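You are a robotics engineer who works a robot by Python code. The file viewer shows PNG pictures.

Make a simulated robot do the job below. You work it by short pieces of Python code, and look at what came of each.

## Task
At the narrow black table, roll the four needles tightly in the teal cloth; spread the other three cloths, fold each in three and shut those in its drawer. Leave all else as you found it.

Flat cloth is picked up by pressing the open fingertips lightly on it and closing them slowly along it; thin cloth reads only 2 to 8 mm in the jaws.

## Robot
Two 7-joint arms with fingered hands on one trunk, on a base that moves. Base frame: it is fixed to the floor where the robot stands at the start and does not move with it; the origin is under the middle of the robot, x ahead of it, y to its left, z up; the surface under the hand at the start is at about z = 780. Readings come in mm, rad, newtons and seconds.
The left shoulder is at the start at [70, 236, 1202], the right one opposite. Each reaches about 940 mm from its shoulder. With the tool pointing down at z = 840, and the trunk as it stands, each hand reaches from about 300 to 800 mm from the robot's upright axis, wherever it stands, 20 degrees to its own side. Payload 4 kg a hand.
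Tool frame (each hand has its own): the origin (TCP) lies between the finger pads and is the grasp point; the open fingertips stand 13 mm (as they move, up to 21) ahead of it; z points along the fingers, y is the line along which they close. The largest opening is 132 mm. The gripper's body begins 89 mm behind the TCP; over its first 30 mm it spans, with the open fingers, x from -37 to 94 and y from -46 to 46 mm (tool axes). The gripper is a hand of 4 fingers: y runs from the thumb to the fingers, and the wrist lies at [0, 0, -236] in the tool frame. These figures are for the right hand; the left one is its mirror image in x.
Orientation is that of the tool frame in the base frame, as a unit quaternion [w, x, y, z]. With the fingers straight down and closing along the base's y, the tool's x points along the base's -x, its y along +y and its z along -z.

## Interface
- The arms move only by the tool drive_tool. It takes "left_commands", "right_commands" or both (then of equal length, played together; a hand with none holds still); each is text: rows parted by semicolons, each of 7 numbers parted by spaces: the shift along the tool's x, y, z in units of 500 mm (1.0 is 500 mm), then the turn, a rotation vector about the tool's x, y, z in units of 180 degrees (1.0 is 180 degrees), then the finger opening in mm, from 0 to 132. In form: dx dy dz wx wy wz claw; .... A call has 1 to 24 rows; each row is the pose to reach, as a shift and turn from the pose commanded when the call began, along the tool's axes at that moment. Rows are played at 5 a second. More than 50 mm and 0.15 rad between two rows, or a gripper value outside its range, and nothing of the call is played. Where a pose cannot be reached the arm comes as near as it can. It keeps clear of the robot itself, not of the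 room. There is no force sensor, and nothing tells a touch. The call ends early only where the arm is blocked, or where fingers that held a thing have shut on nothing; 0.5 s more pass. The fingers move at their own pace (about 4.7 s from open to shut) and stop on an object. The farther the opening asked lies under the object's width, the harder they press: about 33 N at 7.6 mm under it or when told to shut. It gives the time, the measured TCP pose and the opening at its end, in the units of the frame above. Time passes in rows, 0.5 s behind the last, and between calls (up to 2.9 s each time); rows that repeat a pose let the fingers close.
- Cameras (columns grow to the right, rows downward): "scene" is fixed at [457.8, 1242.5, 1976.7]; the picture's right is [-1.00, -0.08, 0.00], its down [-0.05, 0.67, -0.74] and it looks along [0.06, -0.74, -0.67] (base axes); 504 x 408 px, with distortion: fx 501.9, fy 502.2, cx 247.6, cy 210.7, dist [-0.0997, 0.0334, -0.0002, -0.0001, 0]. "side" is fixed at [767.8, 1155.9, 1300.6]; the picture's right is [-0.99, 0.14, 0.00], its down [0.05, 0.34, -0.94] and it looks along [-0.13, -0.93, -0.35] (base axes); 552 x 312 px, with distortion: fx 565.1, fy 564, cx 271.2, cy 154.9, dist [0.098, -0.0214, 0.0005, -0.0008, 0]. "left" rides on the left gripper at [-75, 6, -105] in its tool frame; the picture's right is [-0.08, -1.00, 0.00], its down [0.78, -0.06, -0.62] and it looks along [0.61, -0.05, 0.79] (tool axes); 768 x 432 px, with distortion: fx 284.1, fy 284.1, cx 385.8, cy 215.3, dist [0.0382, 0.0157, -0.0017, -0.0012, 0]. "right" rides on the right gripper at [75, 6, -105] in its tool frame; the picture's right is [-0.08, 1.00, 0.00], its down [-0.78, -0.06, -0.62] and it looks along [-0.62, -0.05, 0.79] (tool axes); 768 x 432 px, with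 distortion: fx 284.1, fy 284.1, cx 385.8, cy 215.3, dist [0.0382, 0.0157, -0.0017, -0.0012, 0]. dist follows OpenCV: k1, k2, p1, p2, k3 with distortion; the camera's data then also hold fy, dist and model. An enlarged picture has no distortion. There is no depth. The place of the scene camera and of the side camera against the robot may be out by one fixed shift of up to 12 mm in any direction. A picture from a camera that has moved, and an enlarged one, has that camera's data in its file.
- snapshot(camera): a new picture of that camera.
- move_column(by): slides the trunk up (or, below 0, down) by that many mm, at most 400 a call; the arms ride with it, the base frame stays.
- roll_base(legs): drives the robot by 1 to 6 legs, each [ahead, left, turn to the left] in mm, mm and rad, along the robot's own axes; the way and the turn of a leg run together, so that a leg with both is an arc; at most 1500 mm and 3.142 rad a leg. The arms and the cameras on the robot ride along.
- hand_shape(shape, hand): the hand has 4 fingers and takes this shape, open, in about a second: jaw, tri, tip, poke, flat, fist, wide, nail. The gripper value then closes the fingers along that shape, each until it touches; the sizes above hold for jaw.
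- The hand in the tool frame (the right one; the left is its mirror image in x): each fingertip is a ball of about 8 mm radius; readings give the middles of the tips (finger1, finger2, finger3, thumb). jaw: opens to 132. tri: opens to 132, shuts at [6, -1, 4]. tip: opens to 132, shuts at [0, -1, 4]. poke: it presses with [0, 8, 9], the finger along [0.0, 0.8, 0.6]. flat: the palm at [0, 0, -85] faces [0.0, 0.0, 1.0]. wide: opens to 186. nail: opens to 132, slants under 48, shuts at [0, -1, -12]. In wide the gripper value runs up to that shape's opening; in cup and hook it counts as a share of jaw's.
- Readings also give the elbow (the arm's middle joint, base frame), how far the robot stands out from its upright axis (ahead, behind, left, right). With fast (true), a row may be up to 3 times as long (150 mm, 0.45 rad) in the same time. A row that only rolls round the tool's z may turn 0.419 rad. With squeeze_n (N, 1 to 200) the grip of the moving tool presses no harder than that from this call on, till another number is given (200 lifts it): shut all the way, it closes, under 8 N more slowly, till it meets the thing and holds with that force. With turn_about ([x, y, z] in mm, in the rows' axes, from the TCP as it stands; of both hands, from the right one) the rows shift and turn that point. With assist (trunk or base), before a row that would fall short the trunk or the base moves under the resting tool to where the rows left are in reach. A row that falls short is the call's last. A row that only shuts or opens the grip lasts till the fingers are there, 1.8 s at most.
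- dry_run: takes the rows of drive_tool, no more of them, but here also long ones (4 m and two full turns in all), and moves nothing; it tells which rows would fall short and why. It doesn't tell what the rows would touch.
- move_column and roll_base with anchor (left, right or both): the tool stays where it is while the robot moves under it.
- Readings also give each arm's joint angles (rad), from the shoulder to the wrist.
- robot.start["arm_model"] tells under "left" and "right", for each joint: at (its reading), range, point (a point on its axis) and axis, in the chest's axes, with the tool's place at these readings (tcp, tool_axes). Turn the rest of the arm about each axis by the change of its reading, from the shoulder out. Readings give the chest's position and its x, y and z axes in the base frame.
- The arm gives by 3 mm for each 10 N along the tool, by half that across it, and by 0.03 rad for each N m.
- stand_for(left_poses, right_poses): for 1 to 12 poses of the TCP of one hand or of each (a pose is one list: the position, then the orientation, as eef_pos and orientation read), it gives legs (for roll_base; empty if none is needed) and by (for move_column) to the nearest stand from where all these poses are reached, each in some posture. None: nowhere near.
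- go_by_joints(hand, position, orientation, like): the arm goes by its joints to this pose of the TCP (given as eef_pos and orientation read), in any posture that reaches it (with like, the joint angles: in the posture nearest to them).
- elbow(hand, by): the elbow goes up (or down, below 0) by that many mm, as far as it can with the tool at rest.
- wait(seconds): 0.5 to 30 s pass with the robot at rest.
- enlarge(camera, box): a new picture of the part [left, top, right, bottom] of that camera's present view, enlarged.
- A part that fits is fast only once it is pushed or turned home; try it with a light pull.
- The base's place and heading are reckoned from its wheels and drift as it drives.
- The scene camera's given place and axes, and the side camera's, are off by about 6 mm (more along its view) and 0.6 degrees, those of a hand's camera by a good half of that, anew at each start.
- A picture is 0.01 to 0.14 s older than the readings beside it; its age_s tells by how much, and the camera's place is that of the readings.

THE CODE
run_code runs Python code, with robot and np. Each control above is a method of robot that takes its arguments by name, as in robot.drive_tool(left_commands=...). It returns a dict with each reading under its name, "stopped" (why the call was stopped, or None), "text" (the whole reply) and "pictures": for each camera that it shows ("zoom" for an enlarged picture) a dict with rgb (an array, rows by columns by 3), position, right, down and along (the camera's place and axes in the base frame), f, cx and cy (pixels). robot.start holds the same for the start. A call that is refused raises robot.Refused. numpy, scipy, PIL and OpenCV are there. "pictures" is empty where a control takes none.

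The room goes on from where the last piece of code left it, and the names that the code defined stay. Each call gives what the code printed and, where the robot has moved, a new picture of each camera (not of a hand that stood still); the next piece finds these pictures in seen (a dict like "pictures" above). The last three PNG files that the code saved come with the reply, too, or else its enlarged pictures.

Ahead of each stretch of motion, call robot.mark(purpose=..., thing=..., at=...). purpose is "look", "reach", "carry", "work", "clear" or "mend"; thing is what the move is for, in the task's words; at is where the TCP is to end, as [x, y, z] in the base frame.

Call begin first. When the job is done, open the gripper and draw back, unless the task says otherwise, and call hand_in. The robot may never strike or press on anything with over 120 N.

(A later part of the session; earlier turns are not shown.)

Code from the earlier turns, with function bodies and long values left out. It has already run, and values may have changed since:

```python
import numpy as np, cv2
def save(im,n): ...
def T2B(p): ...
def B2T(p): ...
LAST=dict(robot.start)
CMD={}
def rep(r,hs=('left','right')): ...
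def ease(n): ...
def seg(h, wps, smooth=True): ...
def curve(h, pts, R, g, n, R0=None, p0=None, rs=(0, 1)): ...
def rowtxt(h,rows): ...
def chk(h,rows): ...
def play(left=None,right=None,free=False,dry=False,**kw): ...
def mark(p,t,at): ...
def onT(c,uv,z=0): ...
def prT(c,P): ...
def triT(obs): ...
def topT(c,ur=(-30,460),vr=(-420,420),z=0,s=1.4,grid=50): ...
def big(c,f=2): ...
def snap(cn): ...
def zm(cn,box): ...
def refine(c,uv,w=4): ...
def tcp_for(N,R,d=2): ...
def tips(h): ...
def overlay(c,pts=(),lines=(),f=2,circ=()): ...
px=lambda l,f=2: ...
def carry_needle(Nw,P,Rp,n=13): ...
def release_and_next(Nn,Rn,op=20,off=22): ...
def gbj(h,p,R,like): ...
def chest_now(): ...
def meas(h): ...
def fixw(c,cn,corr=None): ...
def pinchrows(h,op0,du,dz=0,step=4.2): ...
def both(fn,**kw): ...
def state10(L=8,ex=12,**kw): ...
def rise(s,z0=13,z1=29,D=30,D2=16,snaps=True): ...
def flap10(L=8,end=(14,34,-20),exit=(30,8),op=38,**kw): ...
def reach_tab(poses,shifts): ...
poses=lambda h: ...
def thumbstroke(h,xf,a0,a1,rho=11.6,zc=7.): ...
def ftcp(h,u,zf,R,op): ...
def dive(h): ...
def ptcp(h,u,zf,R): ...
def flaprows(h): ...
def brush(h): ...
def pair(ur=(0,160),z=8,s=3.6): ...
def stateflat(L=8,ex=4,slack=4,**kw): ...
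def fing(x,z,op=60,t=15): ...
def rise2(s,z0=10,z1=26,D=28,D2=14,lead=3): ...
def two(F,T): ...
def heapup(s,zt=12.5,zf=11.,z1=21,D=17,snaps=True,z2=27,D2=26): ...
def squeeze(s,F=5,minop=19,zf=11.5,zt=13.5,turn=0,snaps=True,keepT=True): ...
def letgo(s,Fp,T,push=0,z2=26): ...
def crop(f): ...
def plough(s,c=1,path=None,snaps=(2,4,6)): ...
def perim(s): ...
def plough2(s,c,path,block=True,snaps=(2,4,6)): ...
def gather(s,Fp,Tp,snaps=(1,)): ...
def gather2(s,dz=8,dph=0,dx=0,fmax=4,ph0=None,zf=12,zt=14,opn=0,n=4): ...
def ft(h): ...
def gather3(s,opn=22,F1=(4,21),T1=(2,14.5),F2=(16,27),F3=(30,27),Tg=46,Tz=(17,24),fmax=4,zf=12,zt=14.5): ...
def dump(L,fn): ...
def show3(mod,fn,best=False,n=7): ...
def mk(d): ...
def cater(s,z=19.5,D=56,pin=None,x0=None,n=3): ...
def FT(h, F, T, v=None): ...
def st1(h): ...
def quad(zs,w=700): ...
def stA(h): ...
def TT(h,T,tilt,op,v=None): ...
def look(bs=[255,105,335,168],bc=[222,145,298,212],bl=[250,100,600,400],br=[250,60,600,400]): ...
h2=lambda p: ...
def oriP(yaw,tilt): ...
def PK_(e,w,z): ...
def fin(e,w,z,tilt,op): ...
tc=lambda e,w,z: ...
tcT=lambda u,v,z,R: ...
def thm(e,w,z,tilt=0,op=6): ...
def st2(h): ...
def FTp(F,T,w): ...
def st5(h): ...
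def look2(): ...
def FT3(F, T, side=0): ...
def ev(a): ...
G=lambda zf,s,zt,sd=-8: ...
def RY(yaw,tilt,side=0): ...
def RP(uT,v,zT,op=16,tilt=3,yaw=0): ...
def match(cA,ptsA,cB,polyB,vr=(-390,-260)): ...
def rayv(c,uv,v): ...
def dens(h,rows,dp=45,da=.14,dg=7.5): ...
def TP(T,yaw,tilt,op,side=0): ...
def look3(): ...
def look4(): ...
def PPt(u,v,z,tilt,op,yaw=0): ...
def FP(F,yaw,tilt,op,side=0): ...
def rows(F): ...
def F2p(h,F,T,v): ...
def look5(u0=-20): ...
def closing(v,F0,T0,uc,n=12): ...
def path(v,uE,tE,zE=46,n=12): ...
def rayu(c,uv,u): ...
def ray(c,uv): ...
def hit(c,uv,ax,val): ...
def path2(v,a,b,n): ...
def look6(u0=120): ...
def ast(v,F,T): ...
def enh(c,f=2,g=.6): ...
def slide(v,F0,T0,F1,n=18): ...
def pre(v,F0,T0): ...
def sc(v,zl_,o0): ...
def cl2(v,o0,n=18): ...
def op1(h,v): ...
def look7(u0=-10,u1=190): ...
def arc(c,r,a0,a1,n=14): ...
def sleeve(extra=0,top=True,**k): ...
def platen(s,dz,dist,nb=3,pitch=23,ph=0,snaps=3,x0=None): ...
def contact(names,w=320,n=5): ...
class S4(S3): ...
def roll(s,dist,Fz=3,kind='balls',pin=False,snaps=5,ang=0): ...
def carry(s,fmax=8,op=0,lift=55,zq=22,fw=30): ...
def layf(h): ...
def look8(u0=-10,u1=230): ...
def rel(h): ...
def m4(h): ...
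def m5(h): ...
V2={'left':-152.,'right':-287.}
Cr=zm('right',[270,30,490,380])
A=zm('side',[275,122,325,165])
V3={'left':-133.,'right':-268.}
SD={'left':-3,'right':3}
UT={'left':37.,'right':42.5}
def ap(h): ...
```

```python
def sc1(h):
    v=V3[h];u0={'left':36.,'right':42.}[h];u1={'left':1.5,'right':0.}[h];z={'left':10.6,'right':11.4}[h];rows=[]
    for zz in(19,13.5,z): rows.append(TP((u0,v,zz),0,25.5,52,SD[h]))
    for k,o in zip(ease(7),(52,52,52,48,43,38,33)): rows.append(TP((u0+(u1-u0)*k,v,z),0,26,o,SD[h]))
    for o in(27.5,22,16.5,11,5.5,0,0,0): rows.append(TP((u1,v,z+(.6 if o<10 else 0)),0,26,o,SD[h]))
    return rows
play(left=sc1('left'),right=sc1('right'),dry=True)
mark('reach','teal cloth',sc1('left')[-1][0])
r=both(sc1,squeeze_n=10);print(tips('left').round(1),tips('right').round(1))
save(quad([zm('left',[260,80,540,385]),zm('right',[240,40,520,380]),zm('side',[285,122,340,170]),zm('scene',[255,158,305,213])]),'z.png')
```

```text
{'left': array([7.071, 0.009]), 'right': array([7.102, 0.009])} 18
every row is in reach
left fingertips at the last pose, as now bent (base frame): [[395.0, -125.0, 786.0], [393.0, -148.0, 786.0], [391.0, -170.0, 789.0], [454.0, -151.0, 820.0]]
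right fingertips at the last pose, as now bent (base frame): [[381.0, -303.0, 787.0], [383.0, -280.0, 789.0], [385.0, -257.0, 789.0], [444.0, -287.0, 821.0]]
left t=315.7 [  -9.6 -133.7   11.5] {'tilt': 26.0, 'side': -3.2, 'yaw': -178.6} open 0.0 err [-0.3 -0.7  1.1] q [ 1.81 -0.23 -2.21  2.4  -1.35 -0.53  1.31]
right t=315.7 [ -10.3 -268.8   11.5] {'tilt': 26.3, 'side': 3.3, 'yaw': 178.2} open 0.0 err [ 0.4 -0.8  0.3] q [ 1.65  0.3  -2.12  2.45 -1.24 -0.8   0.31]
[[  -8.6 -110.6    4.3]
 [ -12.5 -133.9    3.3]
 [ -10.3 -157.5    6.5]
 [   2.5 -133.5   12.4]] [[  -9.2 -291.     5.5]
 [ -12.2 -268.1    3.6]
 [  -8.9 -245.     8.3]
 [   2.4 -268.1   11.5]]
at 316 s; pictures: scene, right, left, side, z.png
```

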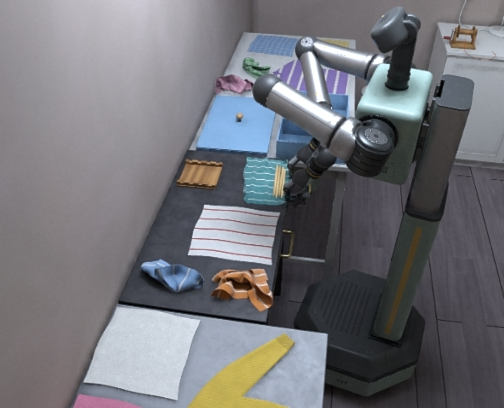

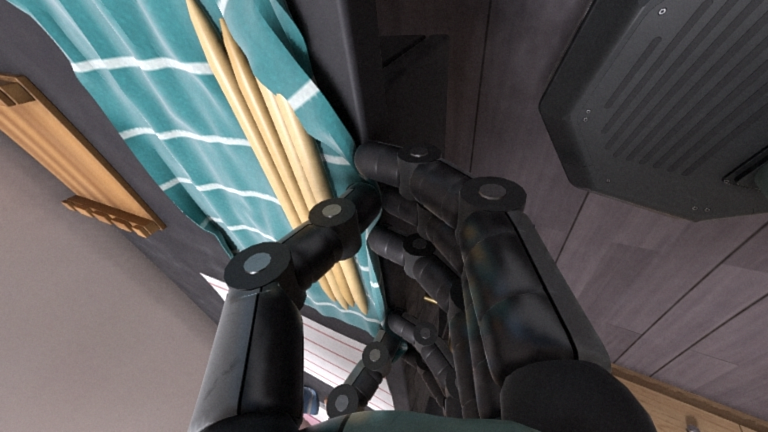

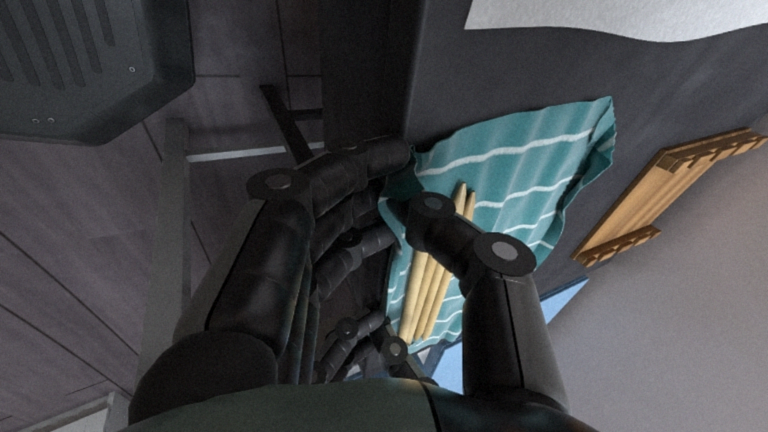

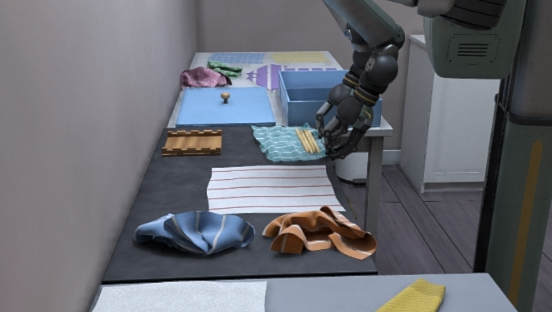

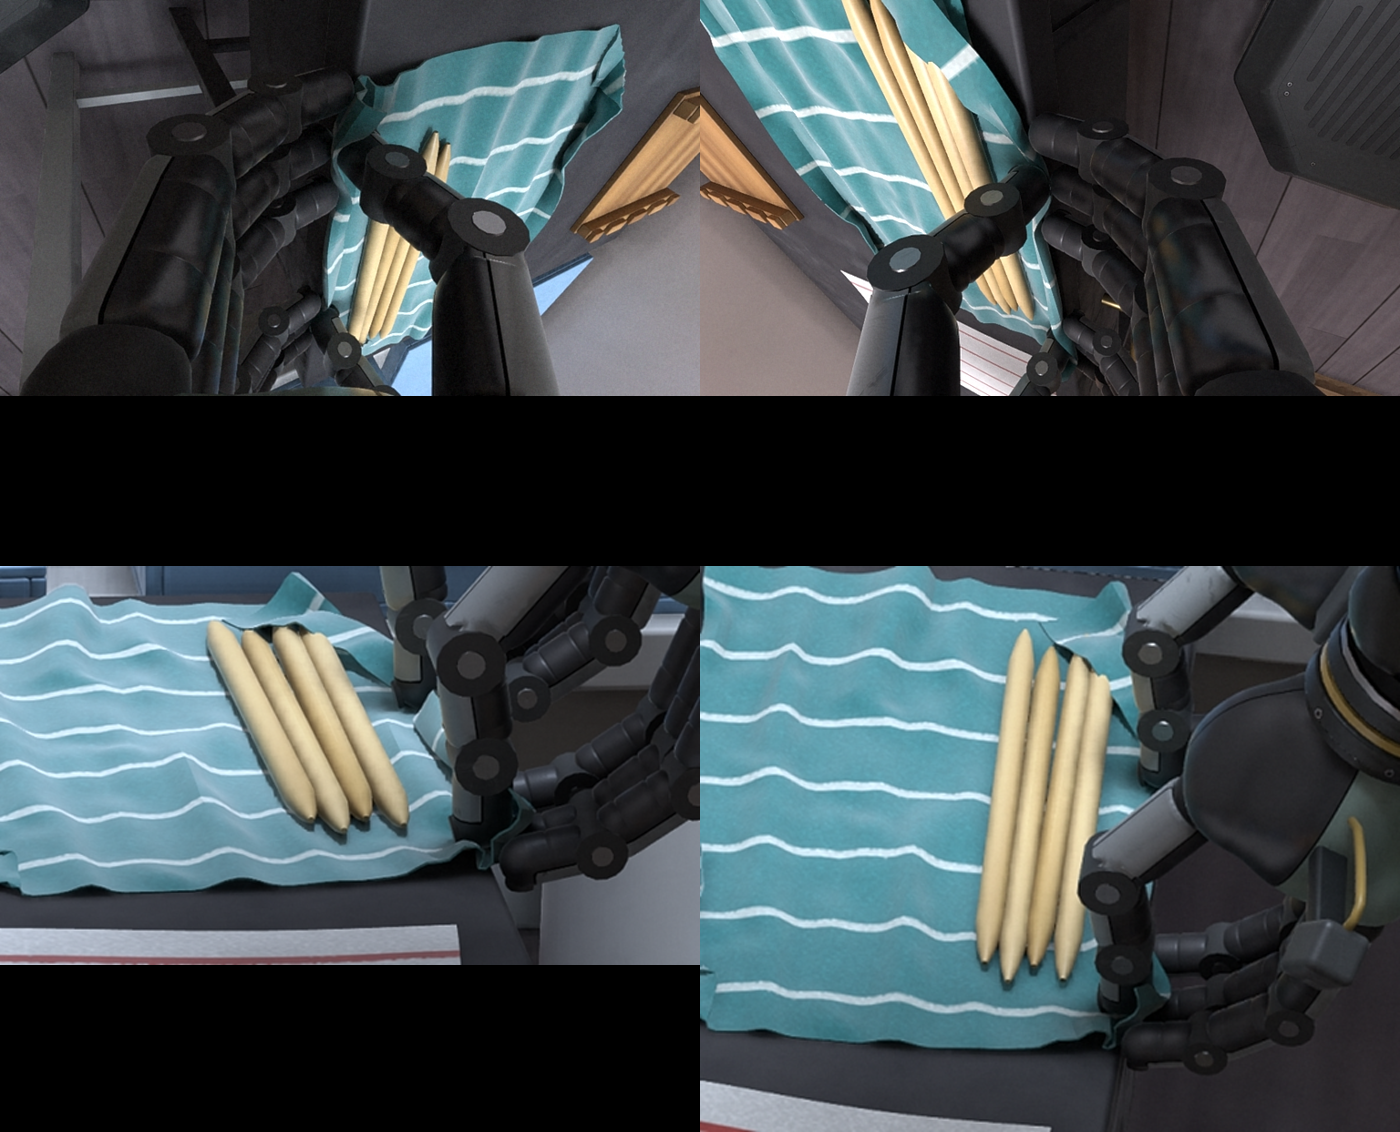

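```python
save(quad([zm('right',[310,130,430,260]),zm('left',[350,300,420,380]),zm('left',[350,130,470,260]),zm('right',[350,300,420,380])],760),'z.png')
B=zm('scene',[255,158,305,213]);A=zm('side',[285,122,340,170])
k=700/504
print([hit(B,np.array(p)/k,2,6) for p in[(1063-700,981-566),(985-700,965-566),(1025-700,631-566),(1101-700,677-566)]])
```

```text
[array([  23.1, -142.4,    6. ]), array([  51.4, -146.6,    6. ]), array([  61.9, -345.7,    6. ]), array([  29.9, -321.4,    6. ])]
at 316 s; pictures: z.png
```

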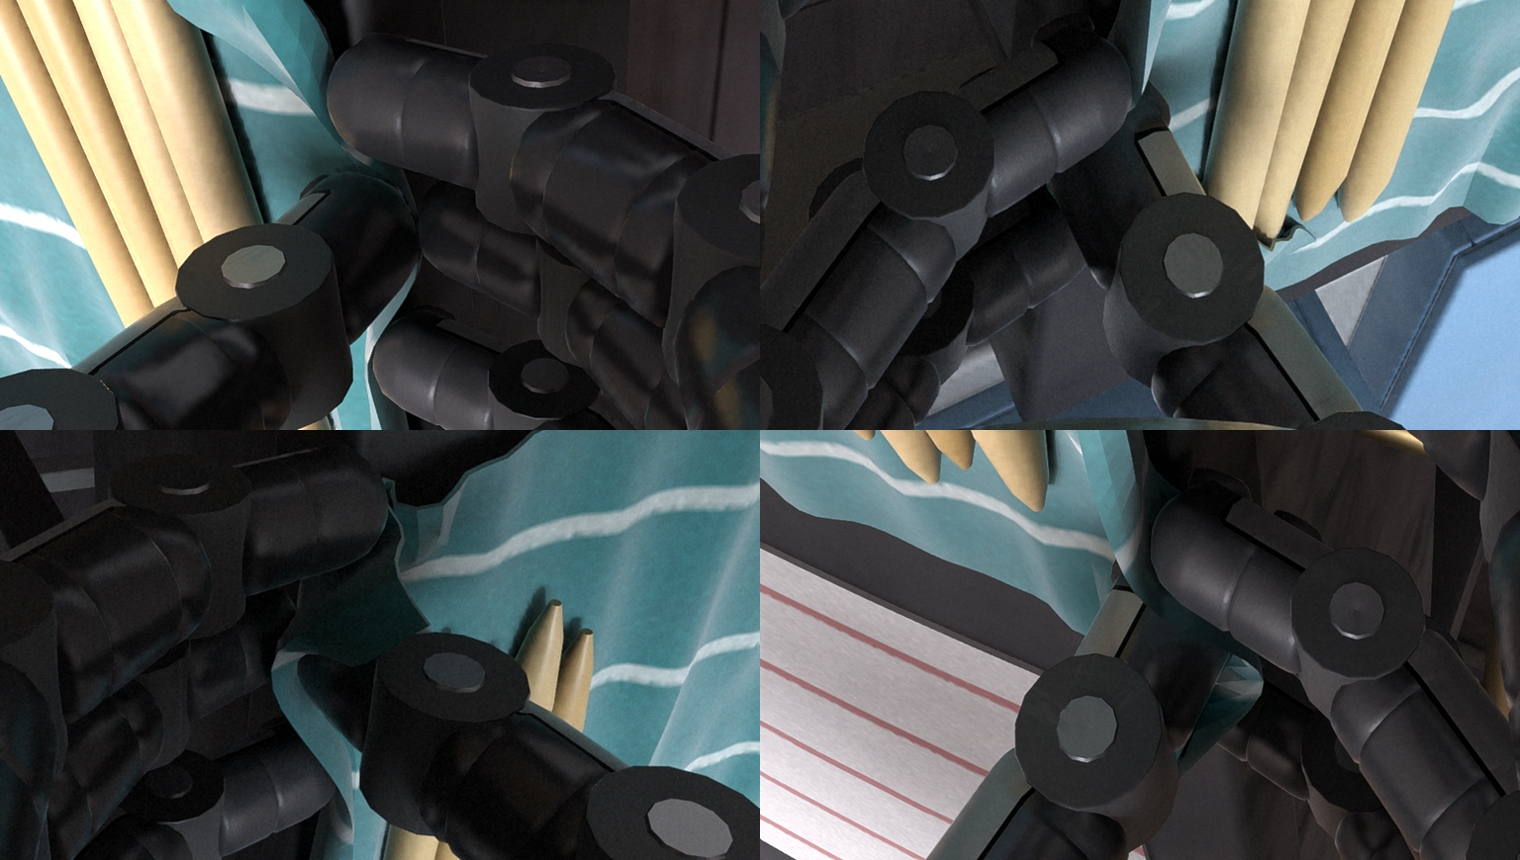

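```python
v=V3['right'];s_=SD['right']
R_=[TP((u,v,z),0,26,o,s_) for u,z,o in[(0,13,6),(0,17,12),(3,19,18),(8,19,23),(11.5,16,28),(11.5,12,30),(11.5,10.5,30),(8,10.5,30),(3.5,10.5,27),(0.5,10.5,22),(0,10.5,16.5),(0,10.5,11),(0,11,5.5),(0,11,0),(0,11,0),(0,11,0)]]
p,R=CMD['left'];L_=[(p+[-5*k,0,1.5*k],R,0) for k in[0]*7+[.3,.7,1]]
mark('mend','teal cloth',R_[-1][0])
r=play(left=L_,right=R_,squeeze_n=10);print(tips('left').round(1),tips('right').round(1))
save(quad([zm('right',[310,130,430,260]),zm('left',[350,300,420,380]),zm('side',[285,122,340,170]),zm('scene',[255,158,305,213])],760),'z.png')
```

```text
left t=320.5 [ -14.2 -133.7   12.1] {'tilt': 26.0, 'side': -3.2, 'yaw': -178.6} open 0.0 err [ 0.1 -0.7  0.2] q [ 1.81 -0.25 -2.2   2.41 -1.36 -0.52  1.33]
right t=320.5 [ -10.  -268.4   11.2] {'tilt': 26.3, 'side': 3.3, 'yaw': 178.2} open 0.0 err [ 0.8 -0.5  1. ] q [ 1.66  0.29 -2.13  2.45 -1.23 -0.8   0.32]
[[ -11.3 -110.8    8.3]
 [ -18.  -134.2    1.7]
 [ -12.3 -156.4   10.7]
 [  -5.1 -134.2   11.7]] [[ -10.9 -290.5    2.8]
 [ -12.4 -266.6    3.1]
 [ -13.6 -244.7    5.3]
 [   2.8 -267.8   11.2]]
at 321 s; pictures: scene, left, side, z.png
```

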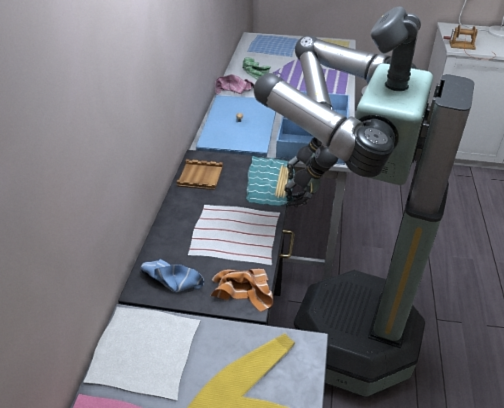

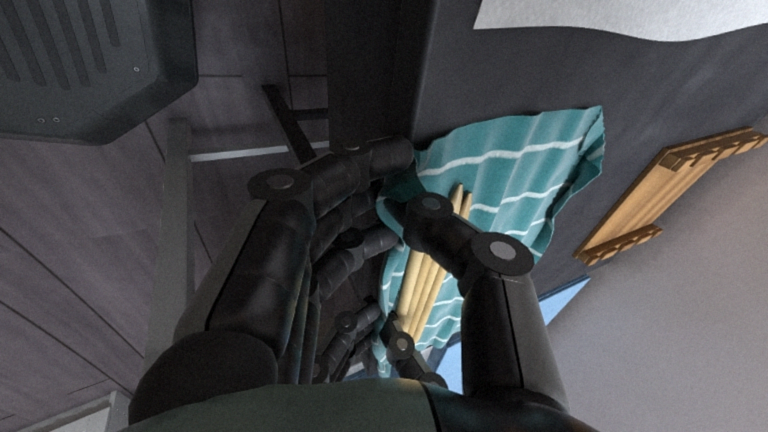

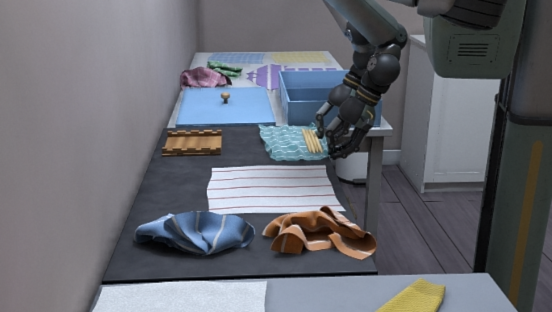

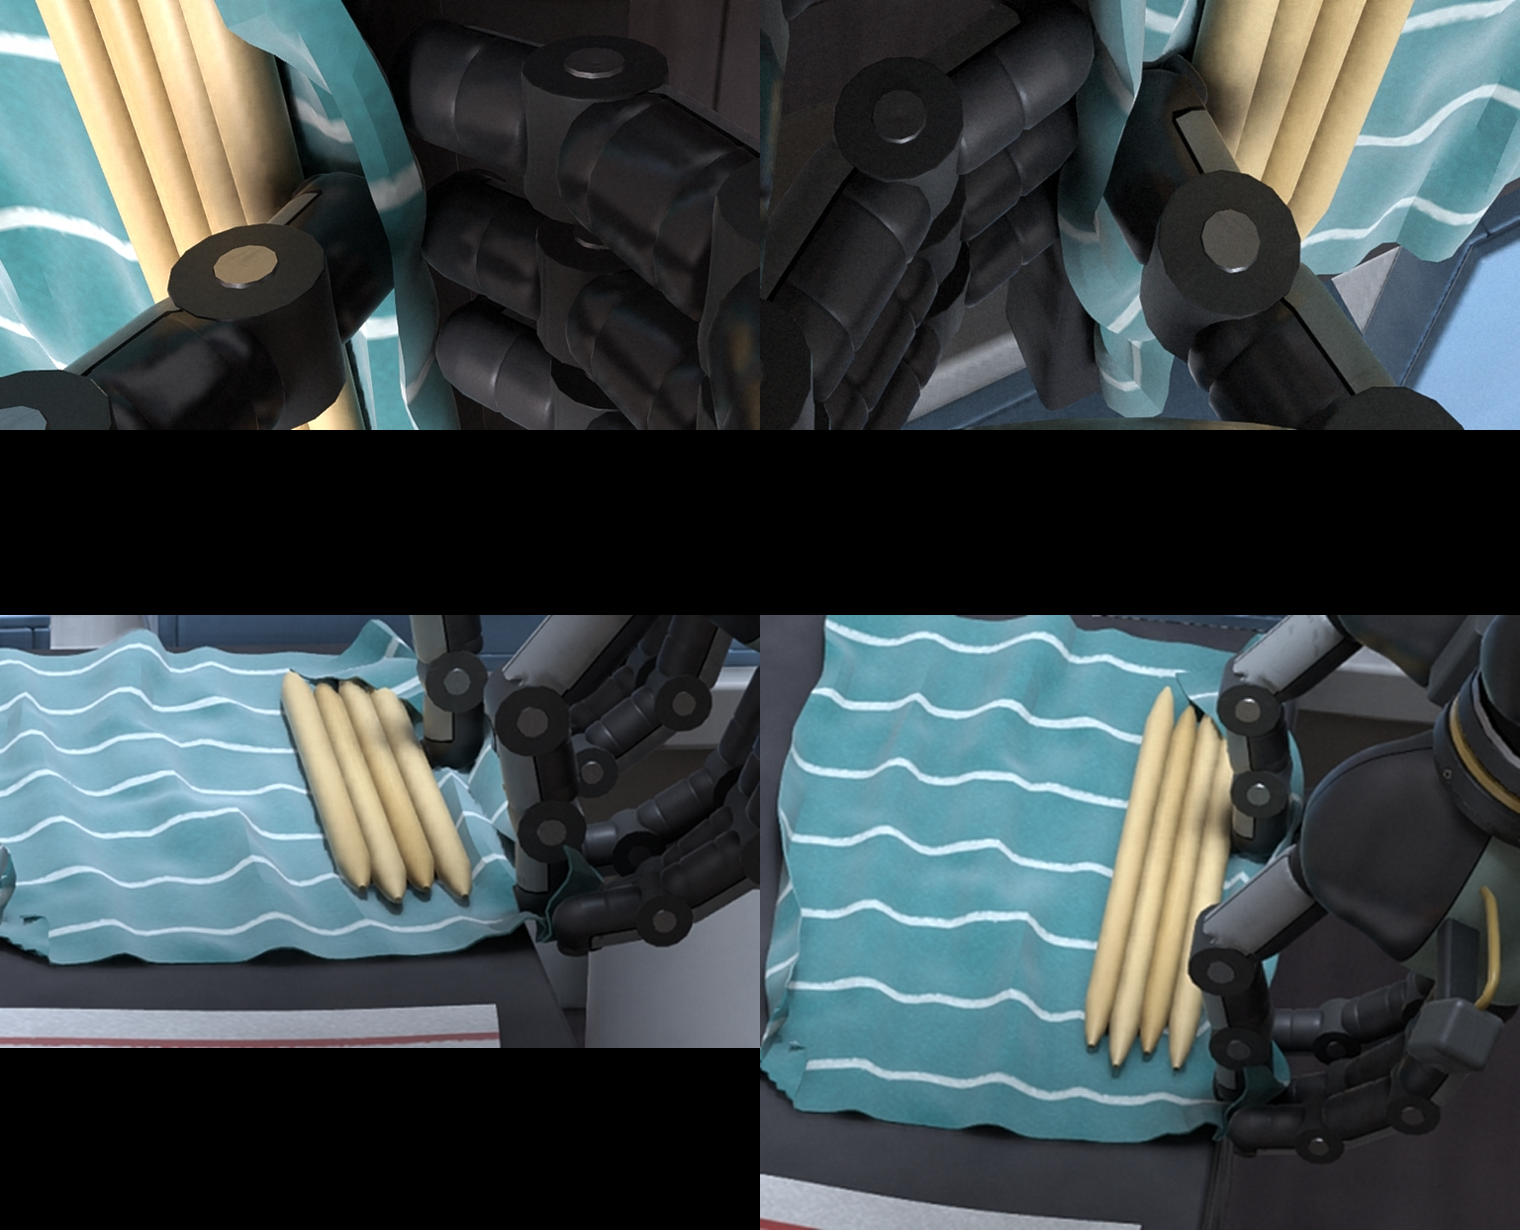

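```python
def fl1(h):
    v=V3[h];Rf=RY(0,12,SD[h]*.3)
    return curve(h,[tcT(-2,v,22,RY(0,23)),tcT(7,v,35,RY(0,18)),tcT(21,v,42,Rf)],Rf,0,7)
mark('work','teal cloth',fl1('left')[-1][0])
r=both(fl1);print(tips('left').round(1),tips('right').round(1))
def look9(sb=[280,115,340,170],cb=[250,155,305,213],u0=-20,u1=200):
    save(quad([zm('left',[260,20,560,385]),zm('right',[220,0,520,380]),zm('side',sb),zm('scene',cb)],760),'z.png')
    save(np.hstack([topT(snap('left'),(u0,u1),(-330,-60),6,2.8,10),topT(snap('right'),(u0,u1),(-410,-140),6,2.8,10)]),'pair.png')
look9()
```

```text
left t=323.5 [  18.9 -132.8   46.7] {'tilt': 12.1, 'side': -1.1, 'yaw': 180.0} open 0.0 err [-0.1  0.1  0. ] q [ 1.92  0.16 -2.09  2.35 -1.14 -0.23  0.77]
right t=323.5 [  18.5 -268.1   46.4] {'tilt': 12.2, 'side': 1.1, 'yaw': 179.4} open 0.0 err [-0.5 -0.  -0.3] q [ 1.78  0.38 -1.97  2.3  -1.2  -0.28  0.07]
[[  21.1 -109.8   43.2]
 [  12.7 -132.9   37.5]
 [  20.  -155.5   44.1]
 [  27.6 -133.3   44.1]] [[  22.3 -290.6   43.5]
 [  13.3 -267.3   37.5]
 [  19.6 -245.8   44.7]
 [  28.3 -269.4   45.9]]
at 324 s; pictures: scene, right, left, side, z.png, pair.png
```

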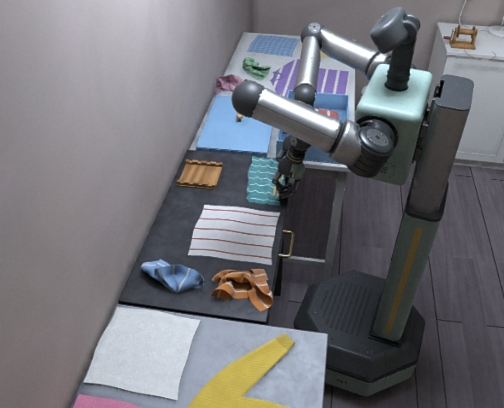

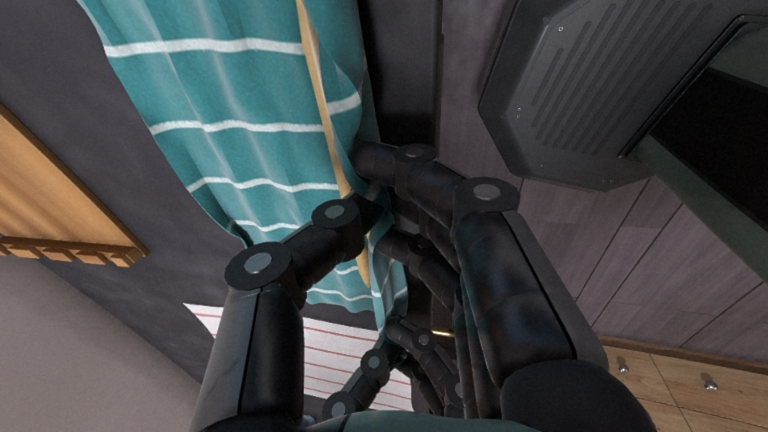

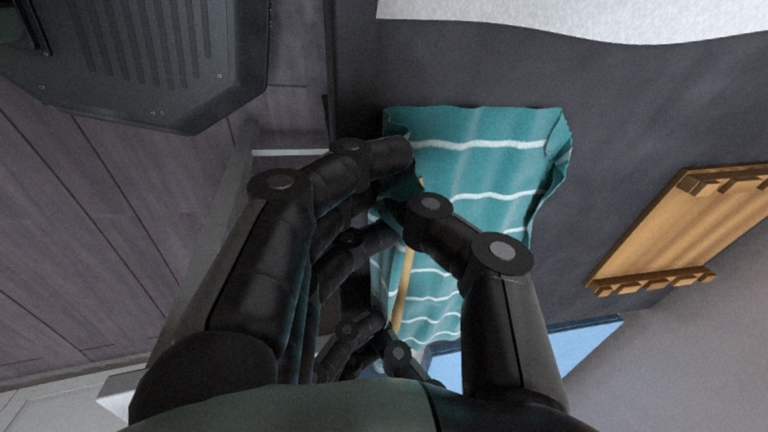

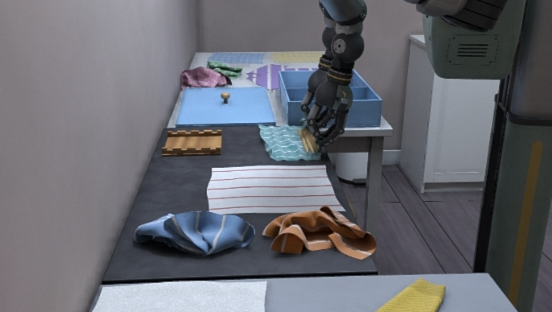

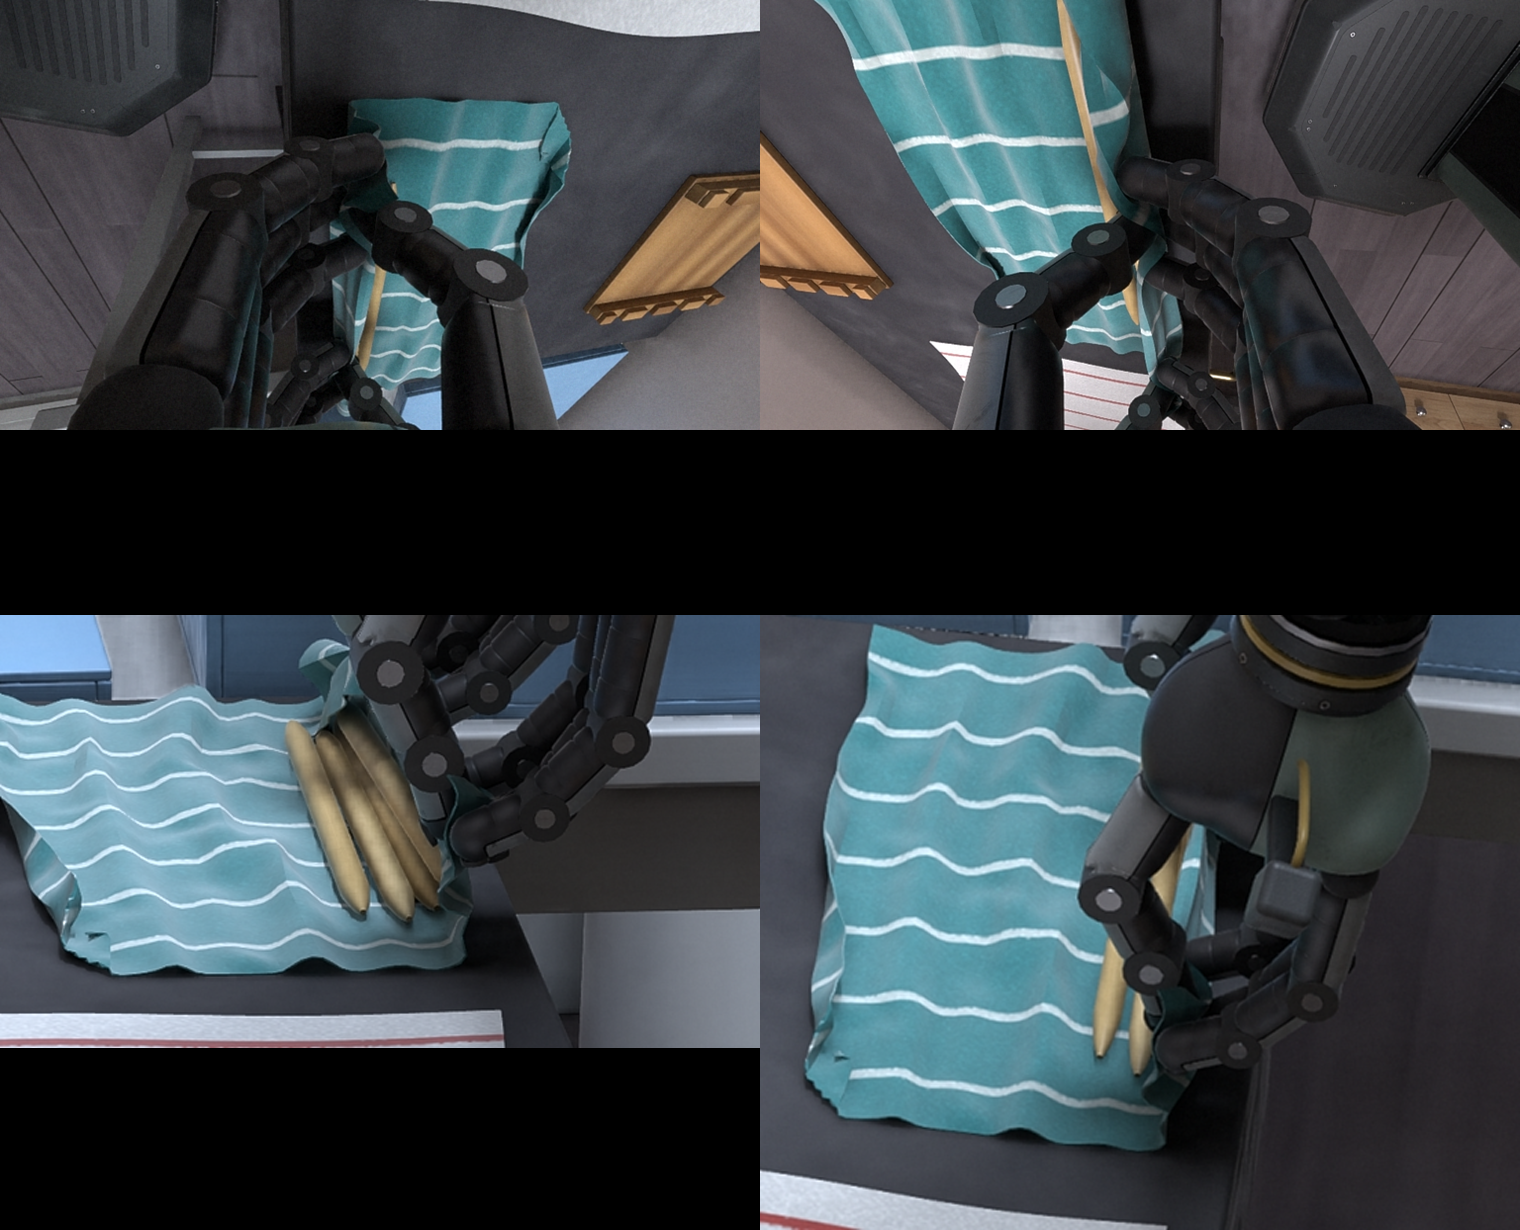

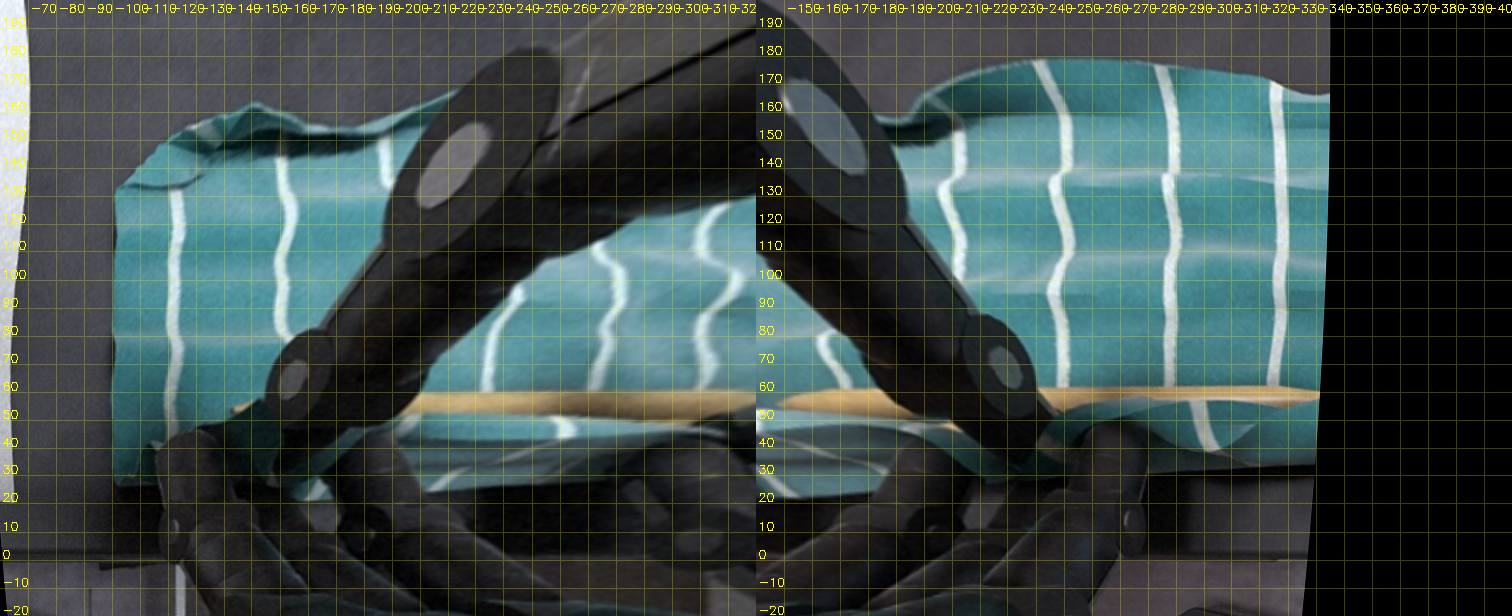

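```python
def fl2(h):
    v=V3[h];Rf=RY(0,-4)
    return curve(h,[tcT(36,v,40,RY(0,4)),tcT(52,v,32,Rf)],Rf,0,5)
r=both(fl2);print(tips('left').round(1),tips('right').round(1));look9([275,118,330,168])
```

```text
left t=325.7 [  51.5 -132.8   36.8] {'tilt': -4.0, 'side': -0.2, 'yaw': 180.0} open 0.0 err [ 0.1  0.2 -0.3] q [ 1.86  0.35 -2.1   2.11 -1.04  0.09  0.36]
right t=325.7 [  52.  -268.3   36.8] {'tilt': -3.6, 'side': 0.2, 'yaw': 179.7} open 0.0 err [ 0.7 -0.3 -0.3] q [ 1.74  0.32 -1.95  1.95 -1.22  0.1  -0.2 ]
[[  52.6 -109.7   33.1]
 [  43.  -132.7   29.7]
 [  51.8 -155.4   33.6]
 [  59.1 -133.2   31.8]] [[  55.  -290.8   33.3]
 [  44.6 -267.6   29.7]
 [  52.5 -246.    34.5]
 [  61.4 -269.5   33.7]]
at 326 s; pictures: scene, right, left, side, z.png, pair.png
```

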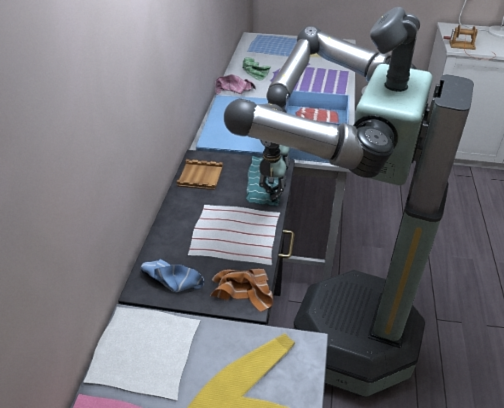

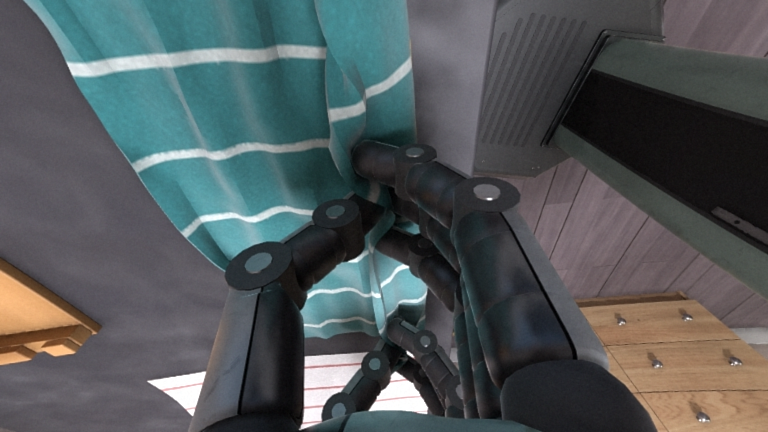

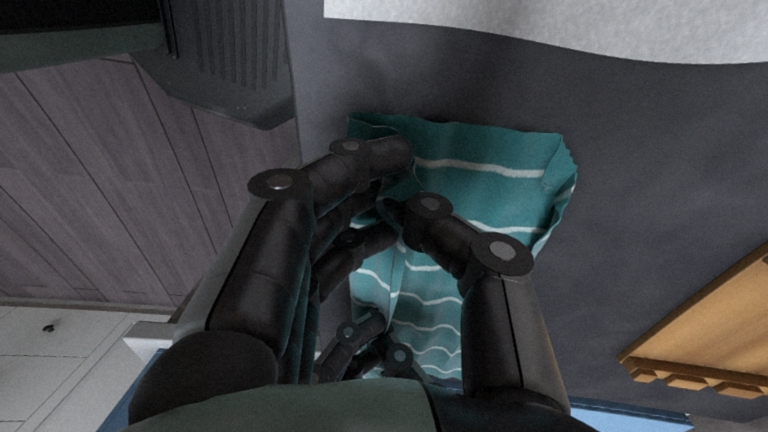

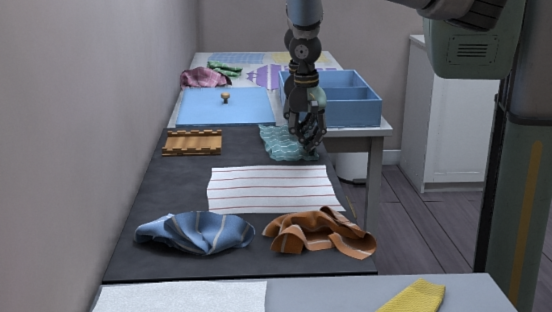

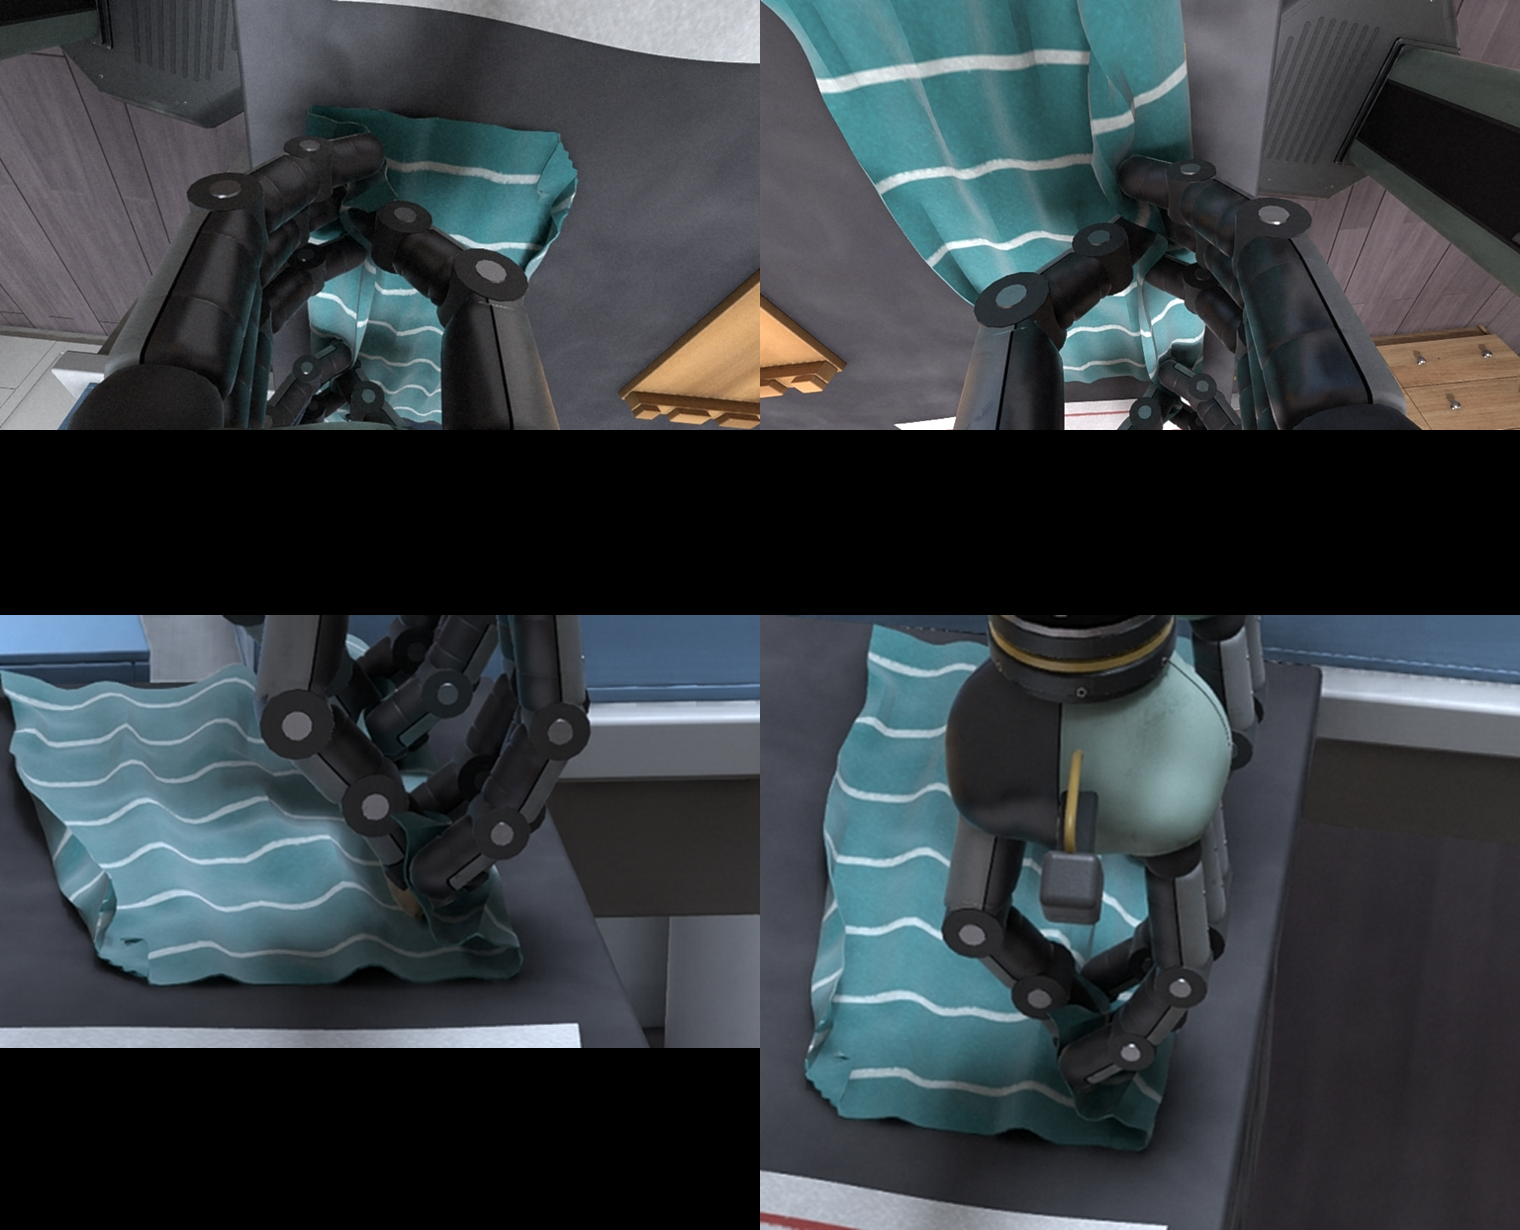

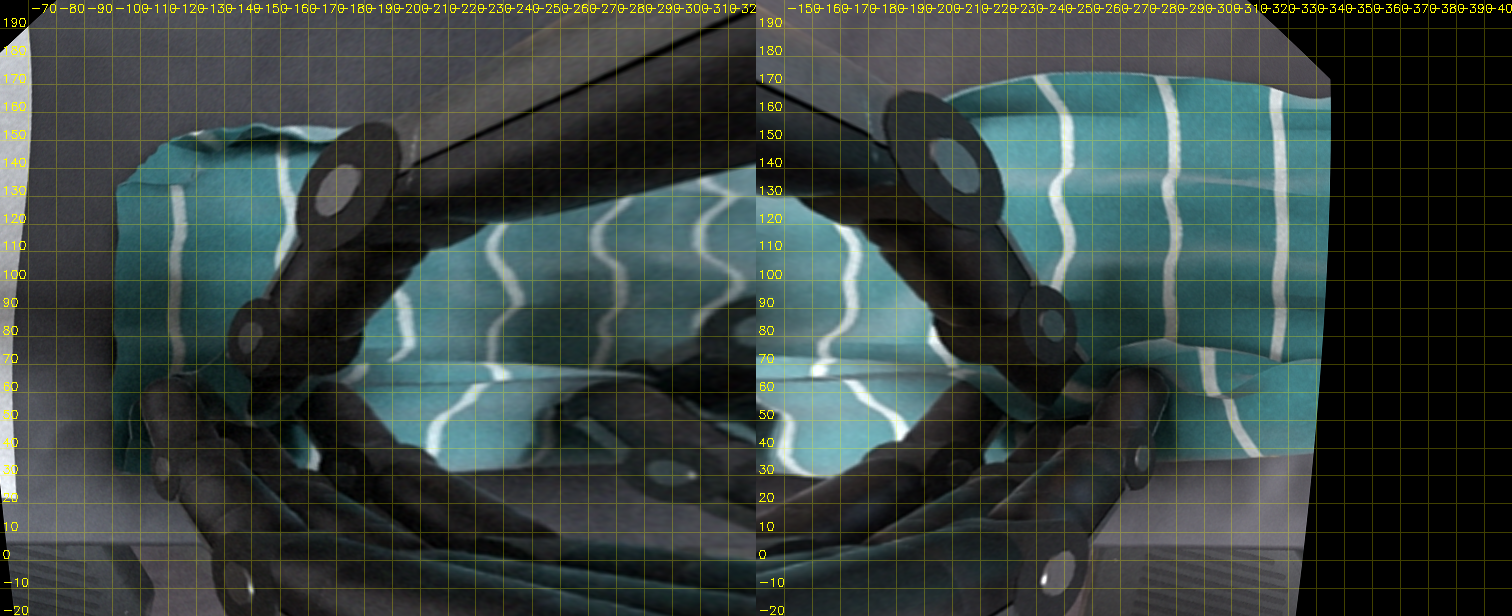

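```python
def br(h):
    v=V3[h];d=0 if h=='left' else 1.5
    return [FP((u+d,v,z),0,t,o) for u,z,t,o in[(43,33,-4,6),(43,33.5,-3,12),(45,33.5,-1,17),(50,33,1,22),(55,31,3,27),(60,27,5,32),(65,22.5,7,36),(69,19,8,36),(72,22,8,36),(76,34,6,36),(80,46,3,36)]]
mark('work','teal cloth',br('left')[7][0])
r=both(br);look9([262,118,325,168],[240,155,300,215])
```

```text
left t=328.8 [ 105.8 -132.7   52.2] {'tilt': 3.2, 'side': 0.2, 'yaw': 180.0} open 35.9 err [ 0.1  0.3 -0.2] q [ 1.92  0.34 -2.12  2.05 -1.06  0.04  0.31]
right t=328.8 [ 107.4 -268.4   52.4] {'tilt': 3.1, 'side': 0.3, 'yaw': 179.7} open 36.2 err [ 0.2 -0.4  0. ] q [ 1.78  0.3  -1.95  1.86 -1.19  0.05 -0.26]
at 329 s; pictures: scene, right, left, side, z.png, pair.png
```

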